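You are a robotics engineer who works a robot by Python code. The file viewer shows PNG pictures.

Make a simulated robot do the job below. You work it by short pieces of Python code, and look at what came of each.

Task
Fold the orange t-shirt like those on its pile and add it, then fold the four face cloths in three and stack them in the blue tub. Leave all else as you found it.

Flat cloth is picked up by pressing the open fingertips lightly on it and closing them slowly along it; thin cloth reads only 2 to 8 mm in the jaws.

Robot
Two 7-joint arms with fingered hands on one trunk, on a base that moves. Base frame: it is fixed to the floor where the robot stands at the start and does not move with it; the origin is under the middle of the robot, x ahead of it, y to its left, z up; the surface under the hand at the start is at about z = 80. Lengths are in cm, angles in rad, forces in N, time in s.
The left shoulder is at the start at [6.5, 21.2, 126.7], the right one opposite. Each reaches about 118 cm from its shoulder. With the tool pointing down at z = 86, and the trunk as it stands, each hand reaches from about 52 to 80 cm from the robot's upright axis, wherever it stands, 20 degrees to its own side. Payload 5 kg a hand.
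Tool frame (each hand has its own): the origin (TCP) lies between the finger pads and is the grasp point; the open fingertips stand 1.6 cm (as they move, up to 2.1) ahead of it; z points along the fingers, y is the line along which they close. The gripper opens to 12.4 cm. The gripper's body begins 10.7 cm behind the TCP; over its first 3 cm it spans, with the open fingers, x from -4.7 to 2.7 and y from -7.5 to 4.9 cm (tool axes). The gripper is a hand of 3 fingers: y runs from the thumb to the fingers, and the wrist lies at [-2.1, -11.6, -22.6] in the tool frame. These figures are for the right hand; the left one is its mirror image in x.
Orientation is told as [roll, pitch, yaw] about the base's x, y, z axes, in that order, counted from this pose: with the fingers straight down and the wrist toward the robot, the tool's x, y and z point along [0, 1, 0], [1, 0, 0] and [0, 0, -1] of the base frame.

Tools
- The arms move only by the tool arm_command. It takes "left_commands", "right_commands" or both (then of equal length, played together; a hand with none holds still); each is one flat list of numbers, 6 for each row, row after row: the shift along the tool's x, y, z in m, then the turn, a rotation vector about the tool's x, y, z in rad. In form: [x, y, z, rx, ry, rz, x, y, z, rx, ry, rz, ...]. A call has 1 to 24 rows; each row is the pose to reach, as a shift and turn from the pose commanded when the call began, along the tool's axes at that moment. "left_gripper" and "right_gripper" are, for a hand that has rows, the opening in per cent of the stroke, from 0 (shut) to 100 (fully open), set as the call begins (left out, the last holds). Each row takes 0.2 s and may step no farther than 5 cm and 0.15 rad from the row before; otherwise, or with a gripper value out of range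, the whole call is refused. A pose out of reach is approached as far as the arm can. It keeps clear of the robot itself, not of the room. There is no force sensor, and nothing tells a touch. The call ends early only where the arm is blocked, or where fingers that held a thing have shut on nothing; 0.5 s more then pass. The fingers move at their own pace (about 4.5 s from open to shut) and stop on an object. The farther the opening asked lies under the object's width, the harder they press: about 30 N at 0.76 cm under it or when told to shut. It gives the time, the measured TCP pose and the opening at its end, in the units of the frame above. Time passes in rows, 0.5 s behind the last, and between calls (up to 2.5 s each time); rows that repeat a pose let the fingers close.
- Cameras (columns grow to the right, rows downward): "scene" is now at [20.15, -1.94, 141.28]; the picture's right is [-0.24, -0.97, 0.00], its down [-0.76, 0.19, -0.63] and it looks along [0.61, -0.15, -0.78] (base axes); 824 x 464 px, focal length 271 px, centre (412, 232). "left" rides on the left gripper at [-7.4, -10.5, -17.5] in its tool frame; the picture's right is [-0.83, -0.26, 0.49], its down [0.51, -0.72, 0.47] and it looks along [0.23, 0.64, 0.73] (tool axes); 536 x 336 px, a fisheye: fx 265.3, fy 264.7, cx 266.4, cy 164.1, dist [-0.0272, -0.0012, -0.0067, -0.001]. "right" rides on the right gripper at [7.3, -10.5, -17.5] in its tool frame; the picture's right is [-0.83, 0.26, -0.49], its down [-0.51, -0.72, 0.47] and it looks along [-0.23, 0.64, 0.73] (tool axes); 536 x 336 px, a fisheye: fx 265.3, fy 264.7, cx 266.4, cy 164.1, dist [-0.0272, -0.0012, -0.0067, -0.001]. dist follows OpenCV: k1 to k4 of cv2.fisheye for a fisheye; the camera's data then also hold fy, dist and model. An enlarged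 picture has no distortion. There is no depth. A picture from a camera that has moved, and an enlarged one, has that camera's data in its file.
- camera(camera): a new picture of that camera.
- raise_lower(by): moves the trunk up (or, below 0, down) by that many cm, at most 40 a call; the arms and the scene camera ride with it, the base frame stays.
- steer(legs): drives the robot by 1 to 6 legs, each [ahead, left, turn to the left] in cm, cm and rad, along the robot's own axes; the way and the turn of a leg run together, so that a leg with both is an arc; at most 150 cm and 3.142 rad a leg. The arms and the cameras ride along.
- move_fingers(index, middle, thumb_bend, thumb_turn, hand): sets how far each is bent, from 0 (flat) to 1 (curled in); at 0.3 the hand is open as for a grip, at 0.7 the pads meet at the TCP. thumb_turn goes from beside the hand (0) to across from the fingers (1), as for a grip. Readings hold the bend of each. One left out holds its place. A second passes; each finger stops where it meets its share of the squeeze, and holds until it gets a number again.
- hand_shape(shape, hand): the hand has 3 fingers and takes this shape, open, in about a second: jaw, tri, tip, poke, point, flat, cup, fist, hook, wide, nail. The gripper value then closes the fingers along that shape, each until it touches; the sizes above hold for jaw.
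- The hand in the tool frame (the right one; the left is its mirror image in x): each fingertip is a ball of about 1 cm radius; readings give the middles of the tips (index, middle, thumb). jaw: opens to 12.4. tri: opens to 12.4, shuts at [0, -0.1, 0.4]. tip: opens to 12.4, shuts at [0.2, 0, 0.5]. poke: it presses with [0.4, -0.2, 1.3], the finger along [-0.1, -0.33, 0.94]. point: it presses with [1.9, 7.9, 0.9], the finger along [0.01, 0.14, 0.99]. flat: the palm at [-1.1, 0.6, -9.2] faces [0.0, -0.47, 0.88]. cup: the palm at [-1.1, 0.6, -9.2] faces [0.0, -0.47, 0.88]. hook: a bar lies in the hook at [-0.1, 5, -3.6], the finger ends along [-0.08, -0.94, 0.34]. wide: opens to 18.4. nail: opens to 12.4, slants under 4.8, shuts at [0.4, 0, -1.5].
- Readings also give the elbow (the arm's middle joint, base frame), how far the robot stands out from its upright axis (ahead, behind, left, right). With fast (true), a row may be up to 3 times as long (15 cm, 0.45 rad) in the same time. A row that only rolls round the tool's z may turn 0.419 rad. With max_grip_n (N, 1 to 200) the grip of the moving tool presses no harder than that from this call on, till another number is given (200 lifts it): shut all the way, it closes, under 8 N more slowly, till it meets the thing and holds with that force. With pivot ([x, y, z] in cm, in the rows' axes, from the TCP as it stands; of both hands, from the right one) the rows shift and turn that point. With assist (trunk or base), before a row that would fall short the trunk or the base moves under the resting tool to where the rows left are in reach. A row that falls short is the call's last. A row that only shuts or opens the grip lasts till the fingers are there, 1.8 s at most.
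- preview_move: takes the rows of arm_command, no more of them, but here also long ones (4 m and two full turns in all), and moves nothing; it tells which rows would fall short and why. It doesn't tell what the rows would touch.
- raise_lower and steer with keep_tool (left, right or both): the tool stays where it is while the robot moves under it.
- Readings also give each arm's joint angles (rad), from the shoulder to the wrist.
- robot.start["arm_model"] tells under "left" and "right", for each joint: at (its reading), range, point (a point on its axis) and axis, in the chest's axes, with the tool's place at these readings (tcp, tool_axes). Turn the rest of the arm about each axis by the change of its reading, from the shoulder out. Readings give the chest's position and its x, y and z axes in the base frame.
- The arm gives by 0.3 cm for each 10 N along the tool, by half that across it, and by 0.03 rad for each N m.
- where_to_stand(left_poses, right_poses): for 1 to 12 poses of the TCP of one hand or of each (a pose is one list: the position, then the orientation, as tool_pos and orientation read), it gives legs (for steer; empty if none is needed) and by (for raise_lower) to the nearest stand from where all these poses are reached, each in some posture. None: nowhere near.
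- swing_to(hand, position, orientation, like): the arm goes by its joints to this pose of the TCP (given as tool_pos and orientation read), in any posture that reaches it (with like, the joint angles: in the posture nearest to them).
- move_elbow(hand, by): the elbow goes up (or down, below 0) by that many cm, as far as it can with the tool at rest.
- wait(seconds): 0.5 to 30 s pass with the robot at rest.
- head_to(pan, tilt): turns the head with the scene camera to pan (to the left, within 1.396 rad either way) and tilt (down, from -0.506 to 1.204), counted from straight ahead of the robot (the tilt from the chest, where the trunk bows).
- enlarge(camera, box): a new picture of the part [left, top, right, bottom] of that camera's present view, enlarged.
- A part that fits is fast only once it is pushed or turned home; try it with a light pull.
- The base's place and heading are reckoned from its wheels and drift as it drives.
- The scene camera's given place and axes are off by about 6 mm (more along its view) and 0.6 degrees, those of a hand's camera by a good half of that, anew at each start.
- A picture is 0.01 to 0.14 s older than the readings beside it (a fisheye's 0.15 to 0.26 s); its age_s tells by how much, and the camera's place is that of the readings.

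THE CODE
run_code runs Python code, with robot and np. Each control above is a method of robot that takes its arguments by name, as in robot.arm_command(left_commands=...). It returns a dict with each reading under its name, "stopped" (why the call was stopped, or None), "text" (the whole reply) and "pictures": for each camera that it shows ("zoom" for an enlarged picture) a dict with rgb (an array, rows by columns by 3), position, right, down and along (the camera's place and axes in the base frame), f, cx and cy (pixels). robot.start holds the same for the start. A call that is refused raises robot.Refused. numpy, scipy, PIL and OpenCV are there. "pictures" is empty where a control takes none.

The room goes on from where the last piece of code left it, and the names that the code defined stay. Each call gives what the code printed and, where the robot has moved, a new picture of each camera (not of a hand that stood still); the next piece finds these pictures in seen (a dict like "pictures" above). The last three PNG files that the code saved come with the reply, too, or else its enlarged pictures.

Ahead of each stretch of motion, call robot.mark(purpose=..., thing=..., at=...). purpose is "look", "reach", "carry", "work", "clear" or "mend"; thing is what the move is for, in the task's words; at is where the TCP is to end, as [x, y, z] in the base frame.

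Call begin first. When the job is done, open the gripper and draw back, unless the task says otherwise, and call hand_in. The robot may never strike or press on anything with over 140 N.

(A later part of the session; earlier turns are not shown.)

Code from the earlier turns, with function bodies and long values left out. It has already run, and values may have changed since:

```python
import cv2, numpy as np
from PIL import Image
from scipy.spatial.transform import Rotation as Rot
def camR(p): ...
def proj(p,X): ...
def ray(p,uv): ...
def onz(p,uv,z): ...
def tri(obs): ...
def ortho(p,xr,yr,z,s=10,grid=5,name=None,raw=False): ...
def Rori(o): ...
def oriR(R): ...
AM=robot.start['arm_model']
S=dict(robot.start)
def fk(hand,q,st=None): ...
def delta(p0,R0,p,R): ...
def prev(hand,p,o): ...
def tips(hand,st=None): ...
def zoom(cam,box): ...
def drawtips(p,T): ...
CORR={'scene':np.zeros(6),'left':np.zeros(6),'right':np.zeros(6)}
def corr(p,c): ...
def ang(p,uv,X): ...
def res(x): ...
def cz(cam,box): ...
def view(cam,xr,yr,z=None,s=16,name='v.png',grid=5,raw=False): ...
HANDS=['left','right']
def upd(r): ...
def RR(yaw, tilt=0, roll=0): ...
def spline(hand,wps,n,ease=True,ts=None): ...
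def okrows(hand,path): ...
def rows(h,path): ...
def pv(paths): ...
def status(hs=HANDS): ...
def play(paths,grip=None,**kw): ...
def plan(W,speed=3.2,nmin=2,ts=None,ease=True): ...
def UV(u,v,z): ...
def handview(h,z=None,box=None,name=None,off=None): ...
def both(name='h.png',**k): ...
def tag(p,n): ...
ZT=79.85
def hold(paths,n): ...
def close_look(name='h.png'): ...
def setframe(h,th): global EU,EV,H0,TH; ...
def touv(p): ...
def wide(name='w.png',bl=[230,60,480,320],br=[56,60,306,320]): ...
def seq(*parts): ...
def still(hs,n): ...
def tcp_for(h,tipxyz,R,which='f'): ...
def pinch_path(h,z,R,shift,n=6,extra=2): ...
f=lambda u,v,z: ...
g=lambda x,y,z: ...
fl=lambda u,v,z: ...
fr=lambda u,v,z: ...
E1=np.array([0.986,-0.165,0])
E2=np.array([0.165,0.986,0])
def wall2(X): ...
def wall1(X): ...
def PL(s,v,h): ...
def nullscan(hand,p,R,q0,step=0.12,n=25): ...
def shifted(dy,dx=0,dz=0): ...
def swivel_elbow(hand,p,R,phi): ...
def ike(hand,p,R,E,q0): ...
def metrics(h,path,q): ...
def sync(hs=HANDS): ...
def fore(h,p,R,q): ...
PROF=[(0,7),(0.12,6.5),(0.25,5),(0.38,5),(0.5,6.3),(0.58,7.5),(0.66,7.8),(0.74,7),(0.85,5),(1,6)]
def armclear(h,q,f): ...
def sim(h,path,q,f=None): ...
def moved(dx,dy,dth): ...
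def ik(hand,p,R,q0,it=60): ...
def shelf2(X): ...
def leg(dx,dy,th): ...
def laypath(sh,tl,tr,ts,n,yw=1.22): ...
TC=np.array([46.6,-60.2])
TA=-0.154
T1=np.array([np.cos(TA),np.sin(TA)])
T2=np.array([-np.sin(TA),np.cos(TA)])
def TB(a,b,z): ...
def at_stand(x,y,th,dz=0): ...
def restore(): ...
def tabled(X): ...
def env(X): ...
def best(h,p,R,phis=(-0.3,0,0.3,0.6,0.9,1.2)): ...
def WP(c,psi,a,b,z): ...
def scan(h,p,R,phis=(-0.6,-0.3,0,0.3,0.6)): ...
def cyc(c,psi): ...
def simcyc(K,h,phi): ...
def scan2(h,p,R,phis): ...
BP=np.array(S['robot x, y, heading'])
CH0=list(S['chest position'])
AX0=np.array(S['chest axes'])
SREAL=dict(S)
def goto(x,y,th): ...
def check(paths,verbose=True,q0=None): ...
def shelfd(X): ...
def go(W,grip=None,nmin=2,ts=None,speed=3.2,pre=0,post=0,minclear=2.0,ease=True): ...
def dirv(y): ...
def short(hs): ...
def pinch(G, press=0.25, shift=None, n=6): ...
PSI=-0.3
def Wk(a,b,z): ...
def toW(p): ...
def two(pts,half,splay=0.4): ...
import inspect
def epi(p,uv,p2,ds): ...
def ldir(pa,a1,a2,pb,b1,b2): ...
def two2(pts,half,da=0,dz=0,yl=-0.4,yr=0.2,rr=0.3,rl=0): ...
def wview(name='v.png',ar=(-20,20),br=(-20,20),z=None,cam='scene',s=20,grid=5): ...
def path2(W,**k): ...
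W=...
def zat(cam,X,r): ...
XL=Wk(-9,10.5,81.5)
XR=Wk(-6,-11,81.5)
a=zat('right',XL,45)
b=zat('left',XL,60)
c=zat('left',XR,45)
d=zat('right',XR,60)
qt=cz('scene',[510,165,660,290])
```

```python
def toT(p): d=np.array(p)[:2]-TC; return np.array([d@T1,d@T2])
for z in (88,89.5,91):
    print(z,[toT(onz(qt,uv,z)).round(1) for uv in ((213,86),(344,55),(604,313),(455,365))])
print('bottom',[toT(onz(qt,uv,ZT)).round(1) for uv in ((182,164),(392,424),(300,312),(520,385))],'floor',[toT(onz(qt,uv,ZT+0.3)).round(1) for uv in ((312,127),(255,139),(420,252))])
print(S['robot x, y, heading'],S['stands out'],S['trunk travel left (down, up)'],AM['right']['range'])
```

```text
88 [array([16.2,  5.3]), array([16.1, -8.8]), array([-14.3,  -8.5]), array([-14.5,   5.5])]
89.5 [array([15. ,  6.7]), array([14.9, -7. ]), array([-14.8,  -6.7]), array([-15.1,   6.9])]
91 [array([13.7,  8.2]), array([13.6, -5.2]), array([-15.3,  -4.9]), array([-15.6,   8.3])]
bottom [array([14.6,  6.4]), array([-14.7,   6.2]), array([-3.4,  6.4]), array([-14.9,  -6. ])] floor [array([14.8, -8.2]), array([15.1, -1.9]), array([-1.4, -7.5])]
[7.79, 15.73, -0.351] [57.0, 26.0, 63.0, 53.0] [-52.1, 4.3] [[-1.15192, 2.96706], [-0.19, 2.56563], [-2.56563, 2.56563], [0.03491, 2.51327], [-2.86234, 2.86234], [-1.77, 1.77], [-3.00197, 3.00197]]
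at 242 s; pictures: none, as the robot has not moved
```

```python
import copy,time
def refresh():
    global BP,CH0,AX0,SREAL
    BP=list(S['robot x, y, heading']); CH0=list(S['chest position']); AX0=np.array(S['chest axes']); SREAL=copy.deepcopy({k:S[k] for k in('chest position','chest axes')})
refresh()
YT0=TA-np.pi/2
def tubpath(h,yaw,roll,pts):
    s=1 if h=='left' else -1
    return [(TB(s*9.6,b,z),RR(YT0+yaw,t,roll)) for b,z,t in pts]
PT=[(12,114,0.4),(7,110,0.35),(3,105,0.3),(-2,100,0.25),(-5,96,0.25),(0,93,0.15),(5,89,0.0),(1,86.5,0.1),(-2.5,84,0.15)]
def evalpath(h,path,E):
    q,e,_=ike(h,*path[0],E,np.array(S[h+'_joint angles']))
    c=99;ct=99;me=e;Q=[];mg=9; lim=np.array(AM[h]['range'])
    for p,R in path:
        q,e=ik(h,p,R,q); me=max(me,e*30); c=min(c,armclear(h,q,shelf2),armclear(h,q,shelfd)); ct=min(ct,armclear(h,q,tabled)); Q.append(q); mg=min(mg,np.minimum(q-lim[:,0]+np.array([0,.25,0,0,0,.25,0]),lim[:,1]-q).min())
    return c,ct,me,mg,Q
res=[];t0=time.time()
for x,y in ((17,22),(20,14),(20,6),(22,26),(14,14),(22,20)):
  for th in (-0.7,-0.95,-1.2):
    at_stand(x,y,th,0)
    best=None
    for yaw in (0,0.2):
      for roll in (0,0.2):
        for E in ((40,-10,85),(25,-15,95),(25,-15,115),(20,-25,135)):
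            c,ct,me,mg,Q=evalpath('right',tubpath('right',yaw,roll,PT),np.array(E))
            sc=min(c,ct+2)-10*(me>0.3)-20*max(0,0.2-mg)
            if best is None or sc>best[0]: best=(round(sc,1),yaw,roll,E,round(c,1),round(ct,1),round(me,2),round(mg,2),fk('right',Q[0])[2][3].round(),fk('right',Q[-1])[2][3].round())
    c,ct,me,mg,Q=evalpath('left',tubpath('left',0.1,0,PT),np.array((70,0,110)))
    print((x,y,th),'R',best,'L',round(c,1),round(ct,1),round(me,2),round(mg,2))
restore(); print(time.time()-t0)
```

```text
(17, 22, -0.7) R (np.float64(-5.7), 0.2, 0, (25, -15, 115), np.float64(-5.3), np.float64(17.1), np.float64(0.1), np.float64(0.18), array([ -4., -43., 143.]), array([  0., -44., 133.])) L 12.9 15.1 8.91 0.27
(17, 22, -0.95) R (np.float64(1.9), 0, 0.2, (40, -10, 85), np.float64(1.9), np.float64(6.8), np.float64(0.03), np.float64(0.27), array([22., -7., 92.]), array([15., -7., 90.])) L 11.7 16.8 0.02 0.37
(17, 22, -1.2) R (np.float64(2.7), 0.2, 0, (20, -25, 135), np.float64(2.7), np.float64(6.2), np.float64(0.09), np.float64(0.27), array([ 13., -14.,  95.]), array([  8., -12.,  93.])) L 11.8 15.2 0.02 0.66
(20, 14, -0.7) R (np.float64(-19.7), 0, 0, (20, -25, 135), np.float64(-6.1), np.float64(17.1), np.float64(1.54), np.float64(0.02), array([  9., -47., 156.]), array([  6., -52., 136.])) L 11.7 16.0 0.02 0.27
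(20, 14, -0.95) R (np.float64(-0.1), 0, 0.2, (25, -15, 95), np.float64(1.9), np.float64(2.8), np.float64(0.02), np.float64(0.1), array([ 22., -11.,  90.]), array([14., -9., 87.])) L 12.3 14.6 0.02 0.54
(20, 14, -1.2) R (np.float64(1.9), 0, 0.2, (40, -10, 85), np.float64(1.9), np.float64(3.3), np.float64(0.2), np.float64(0.23), array([ 18., -12.,  91.]), array([ 11., -10.,  88.])) L 13.0 12.5 0.02 0.42
(20, 6, -0.7) R (np.float64(-19.0), 0, 0, (40, -10, 85), np.float64(-5.4), np.float64(17.1), np.float64(1.88), np.float64(0.02), array([ 20., -50., 162.]), array([  8., -61., 135.])) L 12.0 14.4 0.02 0.44
(20, 6, -0.95) R (np.float64(-7.9), 0, 0, (20, -25, 135), np.float64(-5.0), np.float64(17.1), np.float64(0.05), np.float64(0.06), array([ 15., -48., 160.]), array([ 10., -57., 138.])) L 13.1 12.2 0.02 0.37
(20, 6, -1.2) R (np.float64(-8.1), 0, 0, (20, -25, 135), np.float64(4.5), np.float64(0.6), np.float64(4.36), np.float64(0.16), array([ 16., -15.,  89.]), array([ 10., -15.,  88.])) L 14.1 10.0 0.01 0.24
(22, 26, -0.7) R (np.float64(-3.0), 0.2, 0.2, (40, -10, 85), np.float64(-1.7), np.float64(6.7), np.float64(0.02), np.float64(0.13), array([34., -4., 93.]), array([27., -5., 90.])) L 12.2 17.0 10.91 0.28
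(22, 26, -0.95) R (np.float64(-1.6), 0, 0.2, (25, -15, 115), np.float64(-1.6), np.float64(16.2), np.float64(0.14), np.float64(0.27), array([ -8., -35., 132.]), array([ -6., -34., 122.])) L 11.5 17.1 0.02 0.27
(22, 26, -1.2) R (np.float64(6.1), 0, 0, (40, -10, 85), np.float64(6.1), np.float64(9.4), np.float64(0.01), np.float64(0.27), array([22., -7., 95.]), array([17., -8., 94.])) L 11.7 15.7 0.02 0.55
(14, 14, -0.7) R (np.float64(-9.0), 0, 0, (40, -10, 85), np.float64(-5.7), np.float64(17.1), np.float64(0.16), np.float64(0.03), array([ 10., -46., 157.]), array([  7., -52., 137.])) L 12.7 16.5 0.02 0.29
(14, 14, -0.95) R (np.float64(1.9), 0, 0.2, (40, -10, 85), np.float64(1.9), np.float64(2.3), np.float64(0.09), np.float64(0.22), array([ 18., -13.,  91.]), array([ 10., -11.,  88.])) L 11.8 15.2 0.02 0.58
(14, 14, -1.2) R (np.float64(-1.7), 0.2, 0.2, (20, -25, 135), np.float64(-1.7), np.float64(1.8), np.float64(0.08), np.float64(0.27), array([ 10., -17.,  92.]), array([  2., -15.,  90.])) L 11.8 14.1 0.02 0.49
(22, 20, -0.7) R (np.float64(-8.7), 0, 0.2, (25, -15, 115), np.float64(-5.3), np.float64(16.2), np.float64(0.1), np.float64(0.03), array([ -3., -43., 146.]), array([  1., -45., 135.])) L 11.6 16.9 8.04 0.28
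(22, 20, -0.95) R (np.float64(-3.1), 0.2, 0.2, (40, -10, 85), np.float64(-1.7), np.float64(6.2), np.float64(0.03), np.float64(0.13), array([25., -7., 91.]), array([18., -7., 88.])) L 12.0 15.7 0.02 0.4
(22, 20, -1.2) R (np.float64(2.7), 0.2, 0, (25, -15, 115), np.float64(2.7), np.float64(6.3), np.float64(0.06), np.float64(0.28), array([ 21., -10.,  93.]), array([15., -9., 91.])) L 12.2 14.3 0.02 0.56
25.280033349990845
at 242 s; pictures: none, as the robot has not moved
```

```python
def gap(qa,pa,qb,pb):
    def pts(h,q,p,R):
        P=fk(h,q)[2]; return [(P[3]+(P[5]-P[3])*a,r_) for a,r_ in PROF]+[(P[6],5),(p+R@np.array([7.4*(1 if h=='right' else -1),-10.5,-17.5]),2.5),(p+R@np.array([0,0,-10]),4)]
    A=pts('left',qa,*pa);B=pts('right',qb,*pb)
    return min(np.linalg.norm(a-b)-ra-rb for a,ra in A for b,rb in B)
t0=time.time()
for x,y in ((22,26),(20,20),(18,26),(22,32)):
  for th in (-1.05,-1.2,-1.4):
    at_stand(x,y,th,0)
    pl_=tubpath('left',-0.15,-0.15,PT); cl,ctl,mel,mgl,QL=evalpath('left',pl_,np.array((70,0,110)))
    best=None
    for yaw,roll in ((0,0),(-0.15,0),(0.1,-0.1),(-0.15,0.1)):
        for E in ((40,-10,85),(25,-15,100)):
            pr_=tubpath('right',yaw,roll,PT); c,ct,me,mg,Q=evalpath('right',pr_,np.array(E))
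            g=min(gap(QL[i],pl_[i],Q[i],pr_[i]) for i in (0,4,8))
            sc=min(c,ct+2,g+3)-10*(me>0.3)-20*max(0,0.2-mg)
            if best is None or sc>best[0]: best=(sc,yaw,roll,c,ct,g,me,mg,*fk('right',Q[0])[2][3],*fk('right',Q[-1])[2][3])
    print((x,y,th),'R',np.round(best,2),'L',np.round([cl,ctl,mel,mgl],2))
restore(); print(time.time()-t0)
```

```text
(22, 26, -1.05) R [ 6.48 -0.15  0.1   6.48  9.22  4.15  0.01  0.27 25.86 -5.82 94.03 20.2  -6.66 92.01] L [12.82 16.57  0.42  0.16]
(22, 26, -1.2) R [ 6.48 -0.15  0.1   6.48  9.48  4.15  0.01  0.27 22.1  -7.06 95.06 17.32 -7.6  93.43] L [12.56 16.5   0.02  0.5 ]
(22, 26, -1.4) R [ 5.88 -0.15  0.1   5.88 10.77  4.15  0.08  0.27 16.73 -8.92 97.25 13.75 -8.94 96.2 ] L [12.71 14.83  0.02  0.74]
(20, 20, -1.05) R [-3.52 -0.15  0.1   6.48  6.38  4.15  0.65  0.27 22.99 -9.4  92.61 17.11 -8.8  90.13] L [12.99 15.76  0.02  0.47]
(20, 20, -1.2) R [ -4.05  -0.15   0.1    5.95   6.29   4.15   1.35   0.27  19.39 -10.18  93.26  13.44 -10.55  91.34] L [13.   14.71  0.02  0.65]
(20, 20, -1.4) R [ -4.52  -0.15   0.     5.48   8.01   2.56   3.77   0.27  14.46 -11.53  94.83  11.78 -12.96  94.83] L [13.23 13.73  0.02  0.62]
(18, 26, -1.05) R [ 6.48 -0.15  0.1   6.48  8.95  4.15  0.01  0.27 22.68 -6.8  94.92 17.12 -7.86 92.9 ] L [12.96 16.74  1.34  0.2 ]
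(18, 26, -1.2) R [ 6.   -0.15  0.1   6.    9.51  4.15  0.    0.27 18.85 -8.38 96.2  14.28 -9.   94.58] L [12.82 16.5   0.02  0.48]
(18, 26, -1.4) R [  4.77   0.1   -0.1    4.77  11.79   3.9    0.03   0.27  13.29 -10.98  99.14  11.08 -11.46  98.65] L [12.96 15.32  0.02  0.77]
(22, 32, -1.05) R [ 6.48 -0.15  0.1   6.48 11.35  4.15  0.01  0.27 26.94 -2.36 95.87 21.68 -5.27 94.98] L [12.92 17.01  5.25  0.14]
(22, 32, -1.2) R [ 6.62  0.1  -0.1   6.62 12.65  3.9   0.01  0.27 22.83 -3.81 97.11 18.74 -6.98 97.48] L [12.77 17.01  3.1   0.08]
(22, 32, -1.4) R [  6.48  -0.15   0.1    6.48  13.66   4.15   0.03   0.27  16.95  -5.44  99.39  15.15  -7.43 100.46] L [12.5  16.5   0.03  0.44]
11.8841552734375
at 242 s; pictures: none, as the robot has not moved
```

```python
for nm,o in (('tip',[(a,(252,349)),(b,(305,331))]),('notch',[(a,(287,402)),(b,(388,280))])):
    X,e=tri(o); print(nm,X,toW(X),e)
print(robot.start['stands out'],[toW(t) for t in tips('left')])
im,qa=handview('left',z=ZT+1.2,box=[200,150,360,320]); Image.fromarray(im).save('c.png')
for uv in ((335,335),(380,350),(410,385),(330,440)):
    o,d=ray(a,uv); print(uv,[(z,toW(o+d*(z-o[2])/d[2]).round(1), proj(b,o+d*(z-o[2])/d[2]).round()) for z in (81,81.7,82.4)])
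```

```text
tip [57.77 17.66 80.71] [-10.94  10.91] [0.01, 0.01]
notch [56.08 15.32 82.6 ] [-11.87   8.18] [0.06, 0.06]
[82.0, 26.0, 50.0, 59.0] [array([-9.33,  8.75]), array([-8.89, 11.2 ]), array([-13.52,  10.24])]
(335, 335) [(81, array([-9.1, 10.1]), array([292., 245.])), (81.7, array([-9.4,  9.6]), array([299., 238.])), (82.4, array([-9.7,  9.2]), array([306., 231.]))]
(380, 350) [(81, array([-8.6,  9.1]), array([312., 202.])), (81.7, array([-8.8,  8.7]), array([319., 195.])), (82.4, array([-9.1,  8.3]), array([326., 188.]))]
(410, 385) [(81, array([-8.7,  7.8]), array([357., 175.])), (81.7, array([-9. ,  7.4]), array([364., 168.])), (82.4, array([-9.3,  7.1]), array([372., 161.]))]
(330, 440) [(81, array([-11.4,   7.6]), array([425., 263.])), (81.7, array([-11.6,   7.2]), array([433., 255.])), (82.4, array([-11.9,   6.9]), array([441., 248.]))]
at 242 s; pictures: c.png
```

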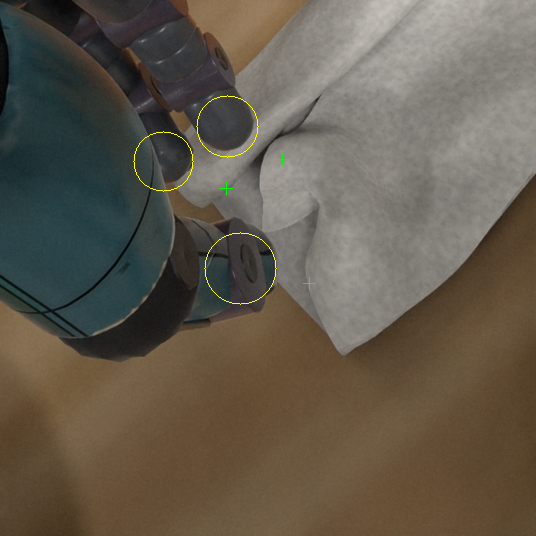

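```python
RLc=RR(PSI-1.3,0.08)
W={'left':[(Wk(-10.9,8.9,86.0),RR(PSI-1.0,0.0)),(Wk(-10.75,8.55,84.3),RLc)],
   'right':[(Wk(-3,-11,93),RR(PSI+0.35,0.0,0.2)),(Wk(3,-13,98),RR(0.15,0.1,0.45))]}
robot.mark(purpose='mend',thing='grey face cloth',at=list(Wk(-10.75,8.55,82.15)))
r=go(W,grip={'left':30,'right':35},ts=[1,1.8]); short(HANDS)
im,qa=handview('left',z=ZT+0.8,box=[200,140,360,320]); Image.fromarray(im).save('c.png'); im,q=wview(ar=(-25,5))
```

```text
left err 0.001 shL 18.9 shR 68.2 tab 16.9 wall 40.1 q [ 0.54  1.04 -0.72  2.16  1.26 -0.89 -0.52] elbow [ 41.44  68.82 109.11]
right err 0.001 shL 31.5 shR 4.2 tab 8.9 wall 25.9 q [ 0.8   0.71 -0.64  2.04  1.04 -1.09  0.47] elbow [ 14.12 -40.31 102.35]
arm gap 3.1
left [57.3  15.28 84.22] lag -0.08 open 3.48 tips y [2.83, 2.81, -2.93] z [83.95 83.94 83.55] elbow [41.38, 68.81, 108.91]
right [64.   -9.37 97.99] lag -0.01 open 4.15 tips y [3.13, 3.17, -3.25] z [98.21 97.12 97.3 ] elbow [13.99, -40.33, 102.19]
at 246 s; pictures: scene, right, left, c.png, v.png
```

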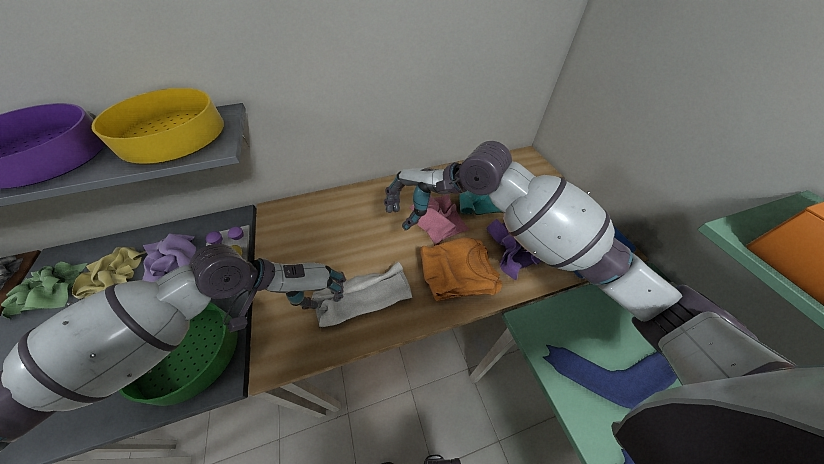

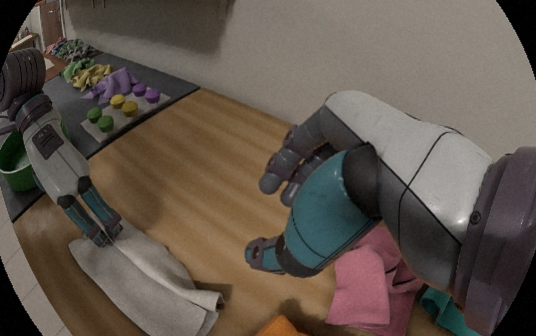

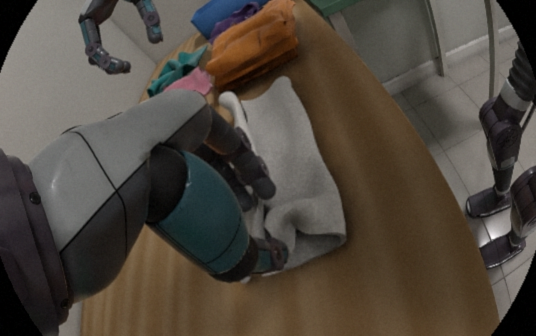

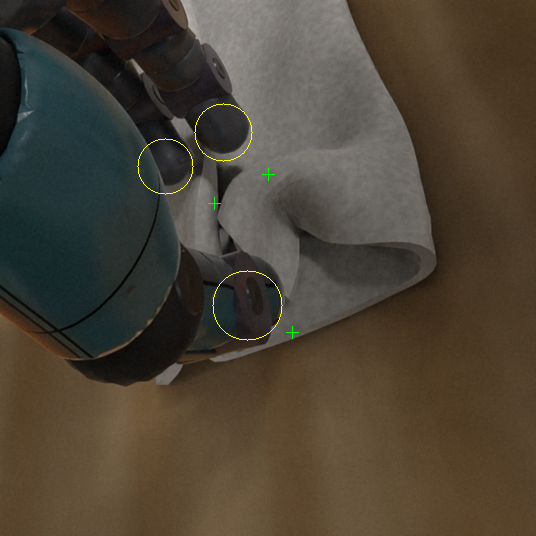

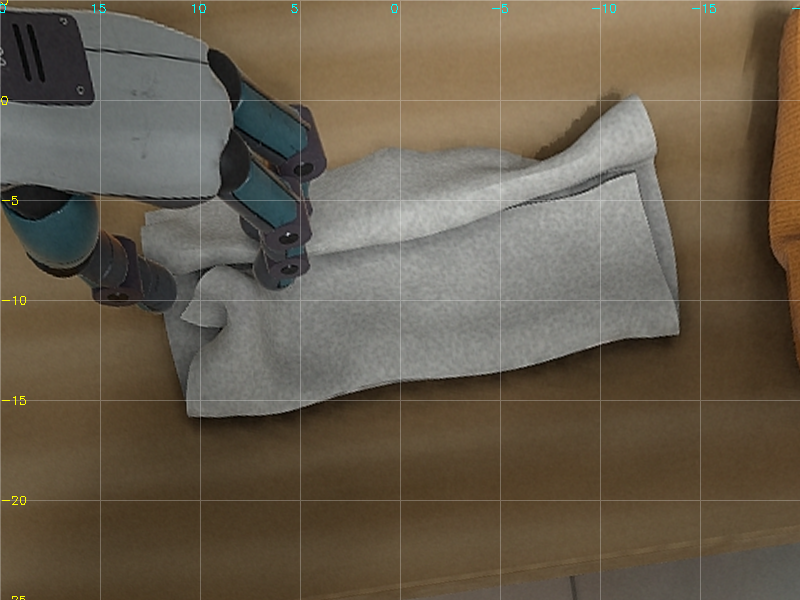

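```python
p=Wk(-10.6,8.45,82.25)
r=go({'left':[(p,RLc)]},nmin=3); short(['left'])
r=play(still(['left'],6),grip={'left':0}); short(['left'])
a=zat('right',S['left_tool_pos'],45); b=cz('left',[200,140,360,320]); Image.fromarray(np.hstack([a['rgb'],b['rgb']])).save('a.png')
```

```text
left err 0.000 shL 19.0 shR 68.9 tab 17.4 wall 40.5 q [ 0.52  1.02 -0.72  2.13  1.24 -0.87 -0.54] elbow [ 41.04  68.35 108.05]
left [57.32 15.09 82.44] lag 0.19 open 3.51 tips y [2.83, 2.93, -2.93] z [82.19 82.17 81.76] elbow [41.02, 68.38, 108.0]
left [57.37 15.11 82.4 ] lag 0.15 open 0.0 tips y [0.71, 0.98, -1.26] z [81.88 82.31 81.83] elbow [41.1, 68.39, 107.99]
at 249 s; pictures: scene, left, a.png
```

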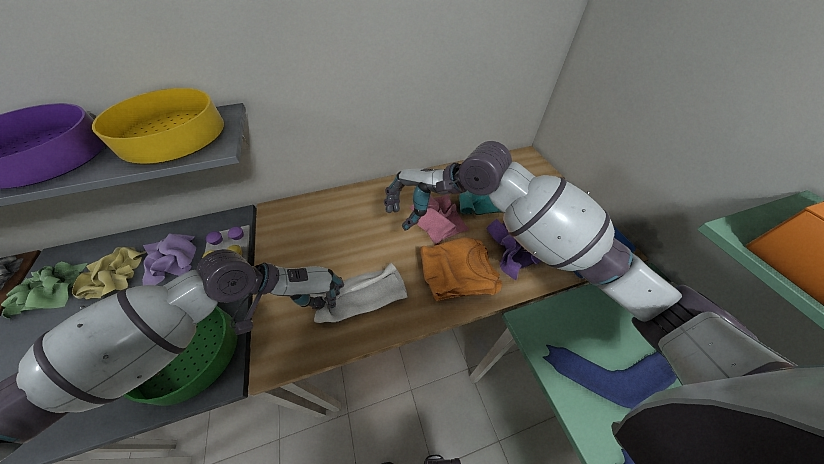

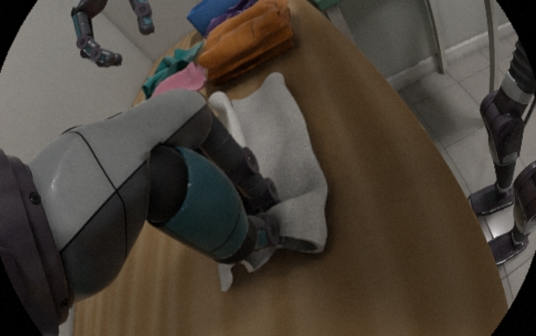

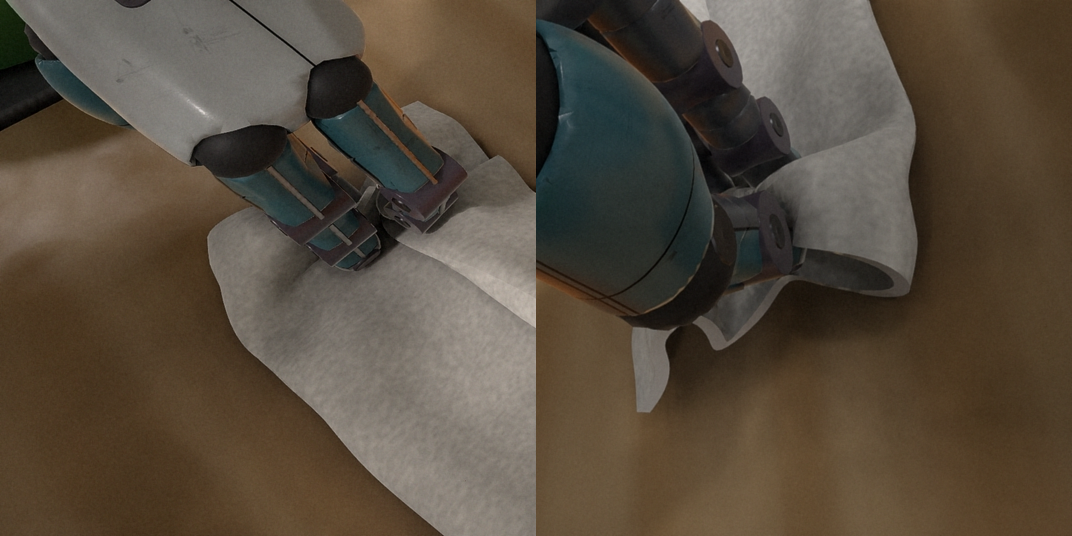

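```python
W={'left':[((59,15,92),RR(-1.4,0.12)),((66,12,106),RR(-1.05,0.28)),((70,10,114.5),RR(-0.85,0.35))]}
robot.mark(purpose='work',thing='grey face cloth',at=[70,10,114.5])
r=go(W,speed=3.0,post=1); short(['left'])
def hanglook(c=None,r_=(75,130)):
    c=np.array(S['left_tool_pos'])-[0,0,16] if c is None else c
    p=corr(robot.camera(camera='scene')['pictures']['scene'],CORR['scene']); u=proj(p,c)
    qs=cz('scene',[u[0]-55,u[1]-62,u[0]+55,u[1]+62]); Image.fromarray(qs['rgb']).save('a.png')
    ql=zat('left',c,80); qr=zat('right',c-[0,0,3],115); Image.fromarray(np.hstack([ql['rgb'],qr['rgb']])).save('b.png')
    return qs,ql,qr
qs,ql,qr=hanglook()
```

```text
left err 0.001 shL 12.8 shR 68.1 tab 18.6 wall 30.1 q [ 0.84  0.92 -0.43  2.37  0.84 -1.23  0.5 ] elbow [ 49.47  62.58 109.74]
left [ 70.01  10.02 114.55] lag 0.05 open 0.0 tips y [0.78, 0.98, -1.13] z [114.32 114.73 113.86] elbow [49.4, 62.5, 109.6]
at 253 s; pictures: scene, left, a.png, b.png
```

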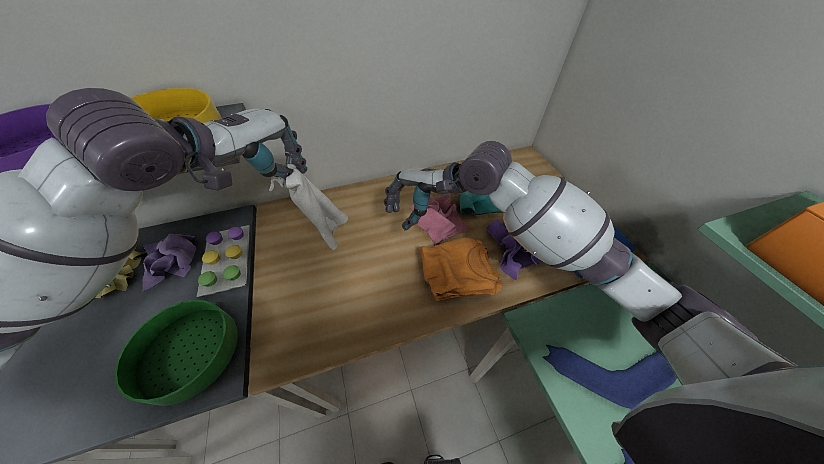

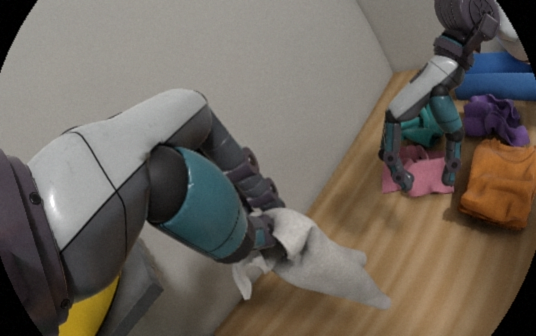

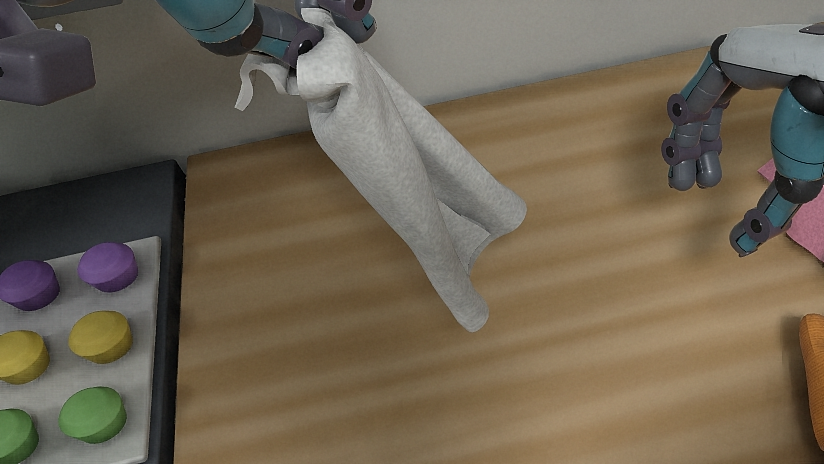

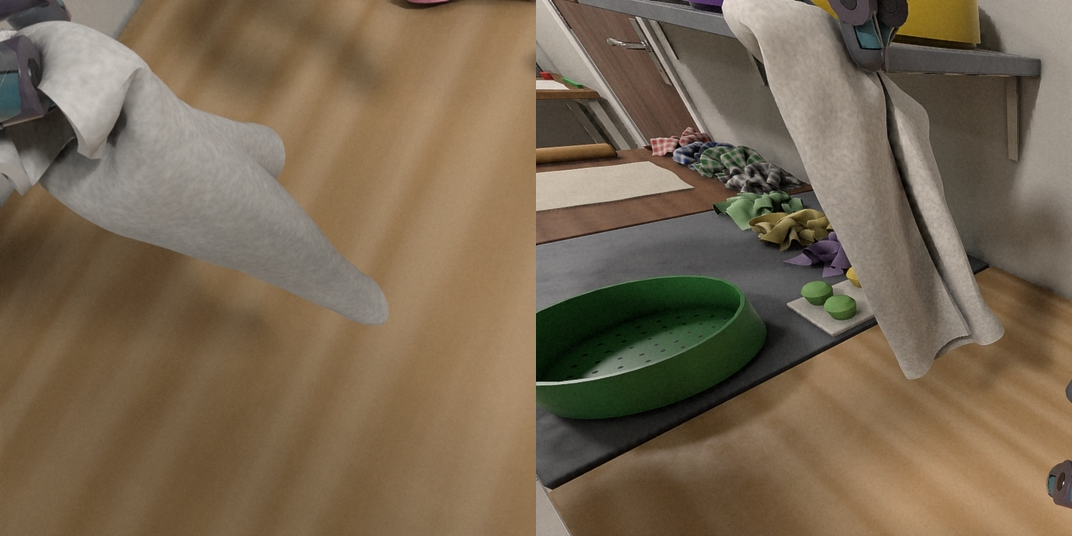

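```python
X,e=tri([(qs,(477,330)),(qr,(912-536,377))]); print(X,e)
X2,e=tri([(qs,(526,210)),(qr,(1003-536,333))]); print(X2,e)
X3,e=tri([(qs,(490,233)),(qr,(970-536,336))]); print(X3,e)
a=zat('right',(X+X2)/2+[0,0,2],50); b=zat('scene',(X+X2)/2+[0,0,2],25); Image.fromarray(a['rgb']).save('a.png'); Image.fromarray(b['rgb']).save('b.png')
c=zat('left',np.array(S['left_tool_pos'])-[0,0,2],75); d=zat('scene',np.array(S['left_tool_pos'])-[0,0,2],22); Image.fromarray(np.hstack([c['rgb'][:464],d['rgb']])).save('c.png')
```

```text
[66.4   8.59 91.23] [0.21, 0.21]
[72.45  2.33 94.83] [0.41, 0.41]
[71.54  5.31 94.27] [0.04, 0.04]
at 254 s; pictures: a.png, b.png, c.png
```

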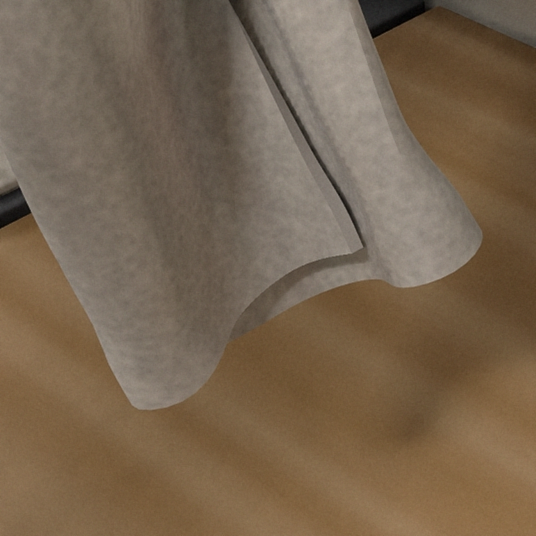

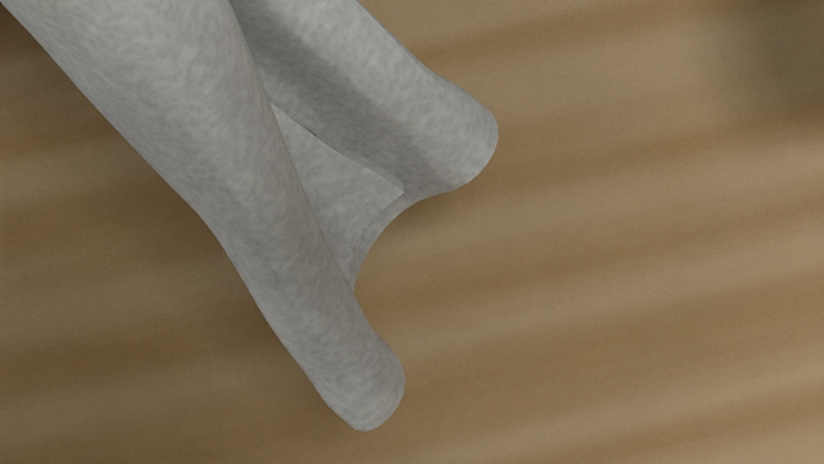

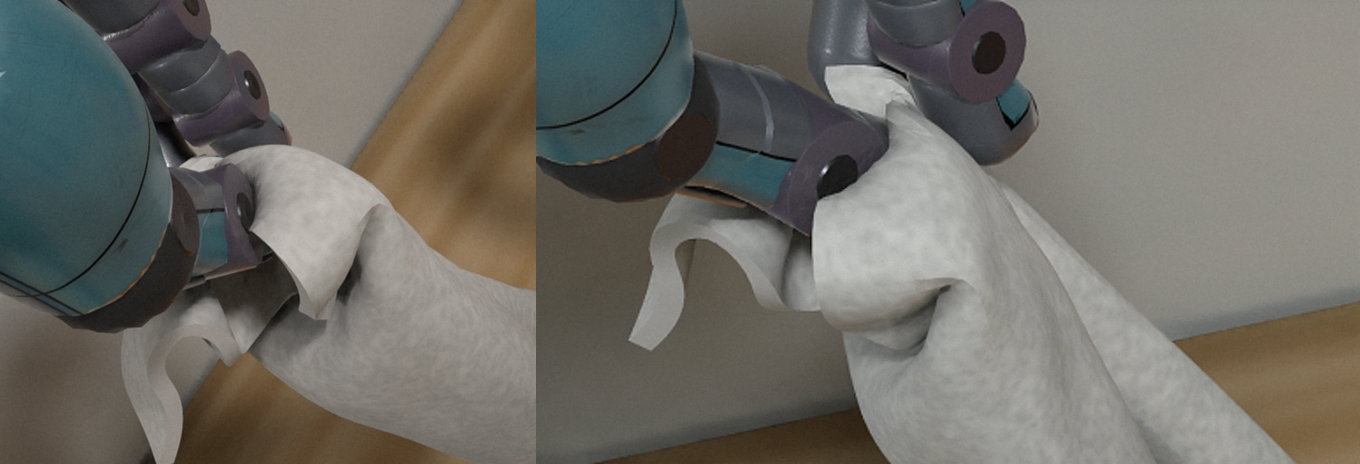

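```python
W={'left':[((70,10,115),RR(-1.6,0.35))],'right':[((76,-5,99),RR(0.2,0.15,0.85))]}
robot.mark(purpose='reach',thing='grey face cloth',at=[76,3,96])
r=go(W,post=1); short(HANDS)
qs,ql,qr=hanglook()
```

```text
left err 0.000 shL 8.7 shR 70.1 tab 23.1 wall 27.9 q [ 0.96  0.93 -0.45  2.05  1.7  -1.17 -0.48] elbow [ 51.75  62.12 112.29]
right err 0.001 shL 25.5 shR 4.7 tab 11.3 wall 17.5 q [ 0.91  0.45 -0.6   1.6   1.47 -1.01  0.16] elbow [ 24.09 -33.01  99.8 ]
arm gap 23.3
left [ 70.    10.03 115.07] lag 0.07 open 0.0 tips y [0.78, 0.91, -1.25] z [114.84 115.24 114.36] elbow [51.61, 62.0, 111.9]
right [75.94 -4.99 98.99] lag -0.01 open 4.15 tips y [3.13, 3.17, -3.25] z [99.74 97.91 98.25] elbow [24.09, -32.91, 99.69]
at 257 s; pictures: scene, right, left, a.png, b.png
```

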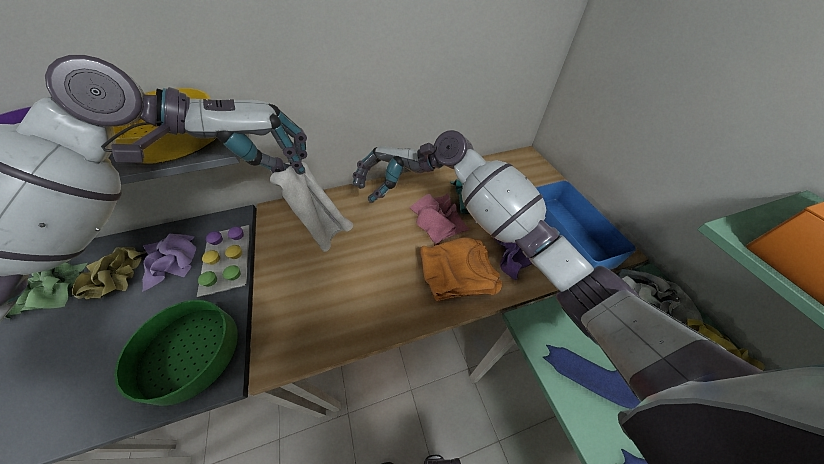

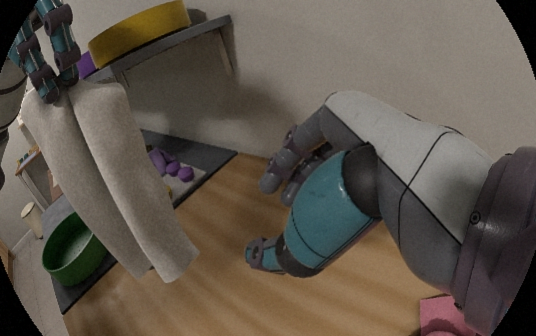

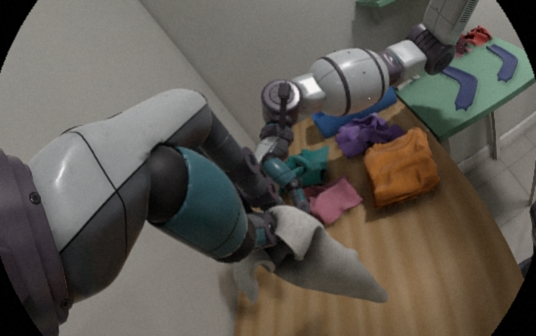

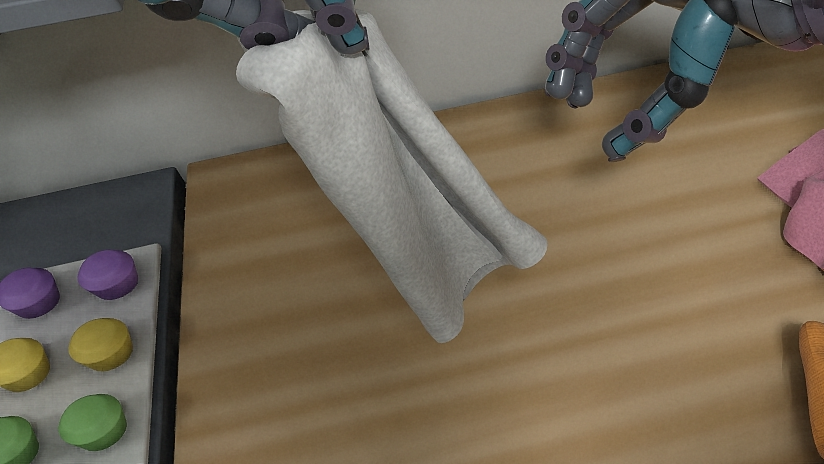

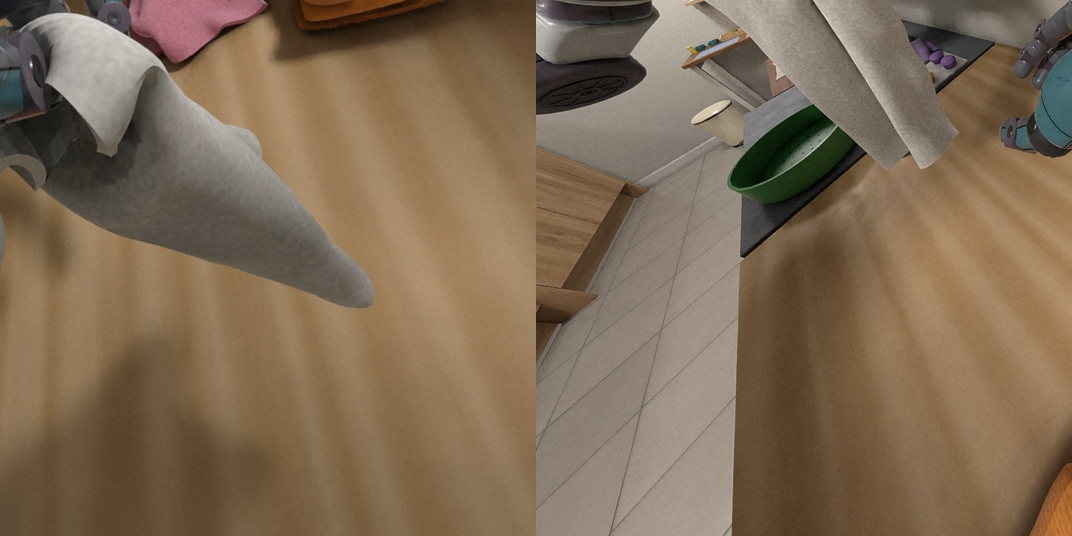

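```python
qr=cz('right',[125,205,225,305]); Image.fromarray(qr['rgb']).save('a.png')
qs=cz('scene',[315,195,370,255]); Image.fromarray(qs['rgb']).save('b.png')
ql=cz('left',[300,220,400,320]); Image.fromarray(ql['rgb']).save('c.png')
```

```text
at 258 s; pictures: a.png, b.png, c.png
```

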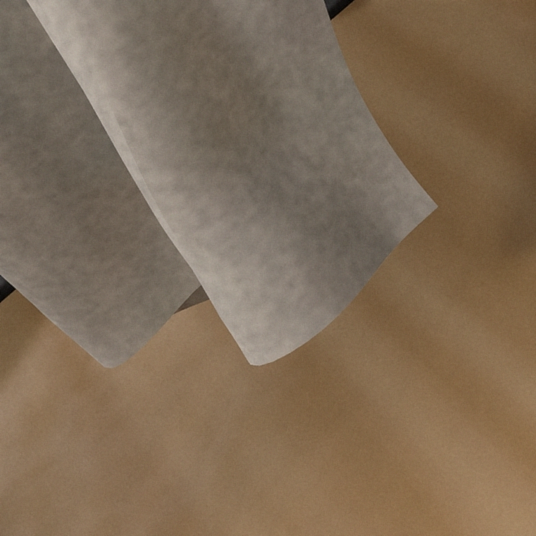

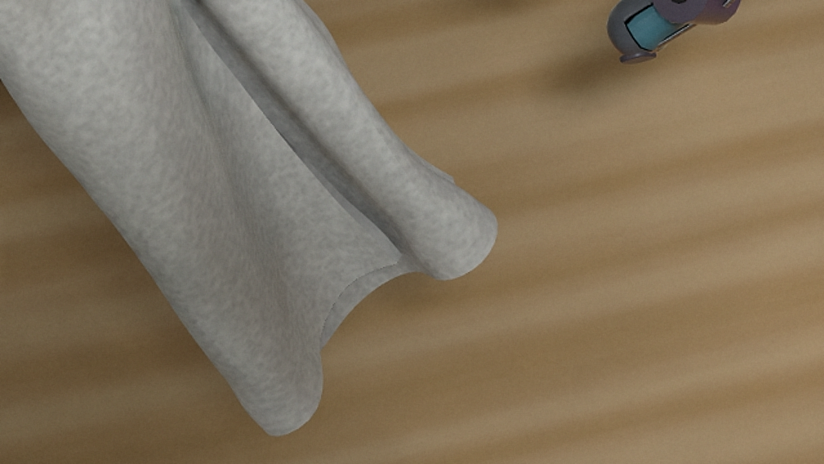

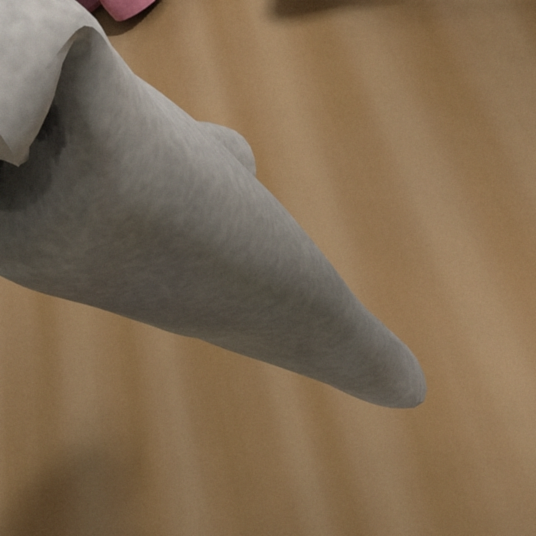

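```python
X,e=tri([(qs,(453,179)),(qr,(437,207))]); print('tip',X,e)
Xl,e=tri([(qs,(470,270)),(qr,(256,365))]); print('lobe',Xl,e)
Xm,e=tri([(qs,(496,232)),(qr,(300,345))]); print('lobe2',Xm,e)
Xe,uv=epi(qr,(437,207),qs,np.arange(22,30,1.0))
for a_,b_ in zip(Xe,uv): print(a_,b_)
print('side',ldir(qs,(453,179),(410,150),qr,(437,207),(385,140)))
```

```text
tip [72.08  2.32 94.66] [0.07, 0.07]
lobe [67.31  3.17 95.31] [0.01, 0.01]
lobe2 [67.94  1.94 95.93] [0.02, 0.02]
[70.63 -1.18 98.57] [545.74  94.01]
[70.91 -0.53 97.86] [527.66 109.61]
[71.18  0.11 97.15] [509.84 124.98]
[71.46  0.76 96.44] [492.29 140.13]
[71.73  1.41 95.73] [474.98 155.06]
[72.01  2.06 95.02] [457.93 169.77]
[72.28  2.71 94.31] [441.12 184.27]
[72.56  3.36 93.6 ] [424.55 198.57]
side (array([0.15, 0.53, 0.83]), np.float64(0.7569789539255949))
at 258 s; pictures: none, as the robot has not moved
```

```python
PL0=np.array(S['left_tool_pos']); bd0=np.array([-0.96,-0.08,0.25]); sd0=np.array([0.15,0.53,0.83])
for dl in (-0.5,-0.8,-1.1):
  for PL in (np.array([68,10,115.]),np.array([66,14,113.])):
    Rz=Rot.from_euler('z',dl).as_matrix(); gp=PL+Rz@(X+1.8*bd0+2.0*sd0-PL0)
    R=RR(1.8+dl-0.35,-0.2,0.9)
    print(dl,PL,gp,R[:,1]@(Rz@np.array([-0.2,0.83,-0.5])))
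    check(plan({'left':[(PL,RR(-1.6+dl,0.35))]*2,'right':[(gp-6*R[:,2],R),(gp,R)]},ts=[3,4]))
```

```text
-0.5 [ 68.  10. 115.] [65.32  3.73 96.7 ] 0.8832421218796217
left err 0.001 shL 3.8 shR 70.0 tab 24.2 wall 20.8 q [ 1.07  0.79 -0.5   1.85  1.97 -1.52 -0.88] elbow [ 55.46  55.94 111.25]
right err 0.001 shL 16.9 shR 12.1 tab 11.7 wall 13.5 q [ 1.12  0.3  -0.86  1.39  1.7  -1.62 -0.03] elbow [ 34.15 -28.59 104.12]
arm gap 15.2
-0.5 [ 66.  14. 113.] [63.32  7.73 94.7 ] 0.8832421218796217
left err 0.001 shL 4.1 shR 71.2 tab 24.0 wall 23.4 q [ 0.96  0.88 -0.44  1.92  2.01 -1.5  -0.93] elbow [ 52.39  60.23 111.  ]
right err 0.001 shL 14.9 shR 12.5 tab 11.6 wall 16.1 q [ 1.07  0.28 -0.89  1.45  1.66 -1.57  0.01] elbow [ 33.19 -27.42 102.32]
arm gap 15.2
-0.8 [ 68.  10. 115.] [63.59  4.8  96.7 ] 0.8832421218796219
left err 0.001 shL 1.3 shR 70.0 tab 24.3 wall 16.3 q [ 1.16  0.7  -0.56  1.72  2.07 -1.75 -1.06] elbow [ 58.13  51.33 111.83]
right err 0.001 shL 19.8 shR 11.0 tab 11.6 wall 17.8 q [ 0.99  0.41 -0.8   1.63  1.59 -1.41  0.24] elbow [ 27.87 -31.66 101.16]
arm gap 15.3
-0.8 [ 66.  14. 113.] [61.59  8.8  94.7 ] 0.8832421218796219
left err 0.001 shL 2.0 shR 71.2 tab 24.0 wall 18.9 q [ 1.07  0.78 -0.52  1.79  2.1  -1.73 -1.1 ] elbow [ 55.52  55.59 111.02]
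right err 0.001 shL 18.1 shR 12.0 tab 11.0 wall 18.1 q [ 0.95  0.39 -0.84  1.68  1.54 -1.36  0.28] elbow [ 26.95 -30.31  99.49]
arm gap 15.2
-1.1 [ 68.  10. 115.] [62.25  6.33 96.7 ] 0.8832421218796218
left err 0.000 shL 1.1 shR 69.9 tab 24.3 wall 12.9 q [ 1.59  0.82 -1.22  1.6   2.4  -1.69 -1.46] elbow [ 62.37  53.11 125.77]
right err 0.001 shL 21.7 shR 9.9 tab 10.4 wall 18.1 q [ 0.87  0.48 -0.76  1.85  1.39 -1.21  0.56] elbow [ 22.12 -33.19  98.85]
arm gap 15.3
-1.1 [ 66.  14. 113.] [60.25 10.33 94.7 ] 0.8832421218796218
left err 0.000 shL 1.0 shR 71.2 tab 24.1 wall 15.6 q [ 1.42  0.87 -1.03  1.69  2.33 -1.74 -1.42] elbow [ 59.8   56.23 121.33]
right err 0.001 shL 20.9 shR 11.4 tab 8.7 wall 18.3 q [ 0.82  0.45 -0.8   1.89  1.31 -1.18  0.6 ] elbow [ 21.24 -31.52  97.16]
arm gap 15.3
at 258 s; pictures: none, as the robot has not moved
```

```python
dl=-0.4; PL=np.array([67,9,115.]); Rz=Rot.from_euler('z',dl).as_matrix()
tip=PL+Rz@(X-PL0); bd=Rz@bd0; sd=Rz@sd0; GP=tip+1.8*bd+2.0*sd; Rg=RR(1.8+dl-0.35,-0.25,0.9); print(tip,GP,Rg[:,1],Rg[:,2])
W={'left':[(PL,RR(-1.6+dl,0.35))],'right':[(GP-6.5*Rg[:,2],Rg)]}
r=go(W,post=1,grip={'right':36}); short(HANDS)
def aim(h,pts,box=None):
    im,q=handview(h,box=box or ([180,130,360,320] if h=='right' else [176,130,356,320]))
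    for X_,c in zip(pts,((255,0,0),(0,0,255),(255,0,255))):
        uv=proj(q,X_); cv2.drawMarker(im,(int(uv[0]),int(uv[1])),c,0,14,2)
    Image.fromarray(im).save('c.png')
    qs=zat('scene',pts[0]+[0,0,2],28); im=np.ascontiguousarray(qs['rgb']).copy()
    for X_,c in zip(pts,((255,0,0),(0,0,255),(255,0,255))):
        uv=proj(qs,X_); cv2.drawMarker(im,(int(uv[0]),int(uv[1])),c,0,14,1)
    Image.fromarray(im).save('a.png'); return qs,q
qs,qr=aim('right',[tip,GP])
```

```text
[65.92  1.09 94.59] [64.96  2.49 96.7 ] [ 0.48  0.84 -0.25] [-0.76  0.26 -0.6 ]
left err 0.001 shL 5.7 shR 68.6 tab 24.0 wall 23.3 q [ 1.04  0.81 -0.49  1.92  1.92 -1.43 -0.78] elbow [ 54.61  57.03 110.96]
right err 0.000 shL 16.6 shR 11.8 tab 11.7 wall 11.1 q [ 1.29  0.24 -0.94  1.17  1.78 -1.74 -0.13] elbow [ 39.9  -27.6  110.41]
arm gap 15.6
left [ 66.99   8.96 114.99] lag -0.01 open 0.0 tips y [0.74, 0.84, -1.03] z [114.61 115.22 114.3 ] elbow [54.49, 57.02, 110.8]
right [ 69.91   0.76 100.65] lag 0.03 open 4.32 tips y [3.13, 3.17, -3.25] z [100.19  98.37 101.22] elbow [39.79, -26.72, 109.39]
at 262 s; pictures: scene, right, left, c.png, a.png
```

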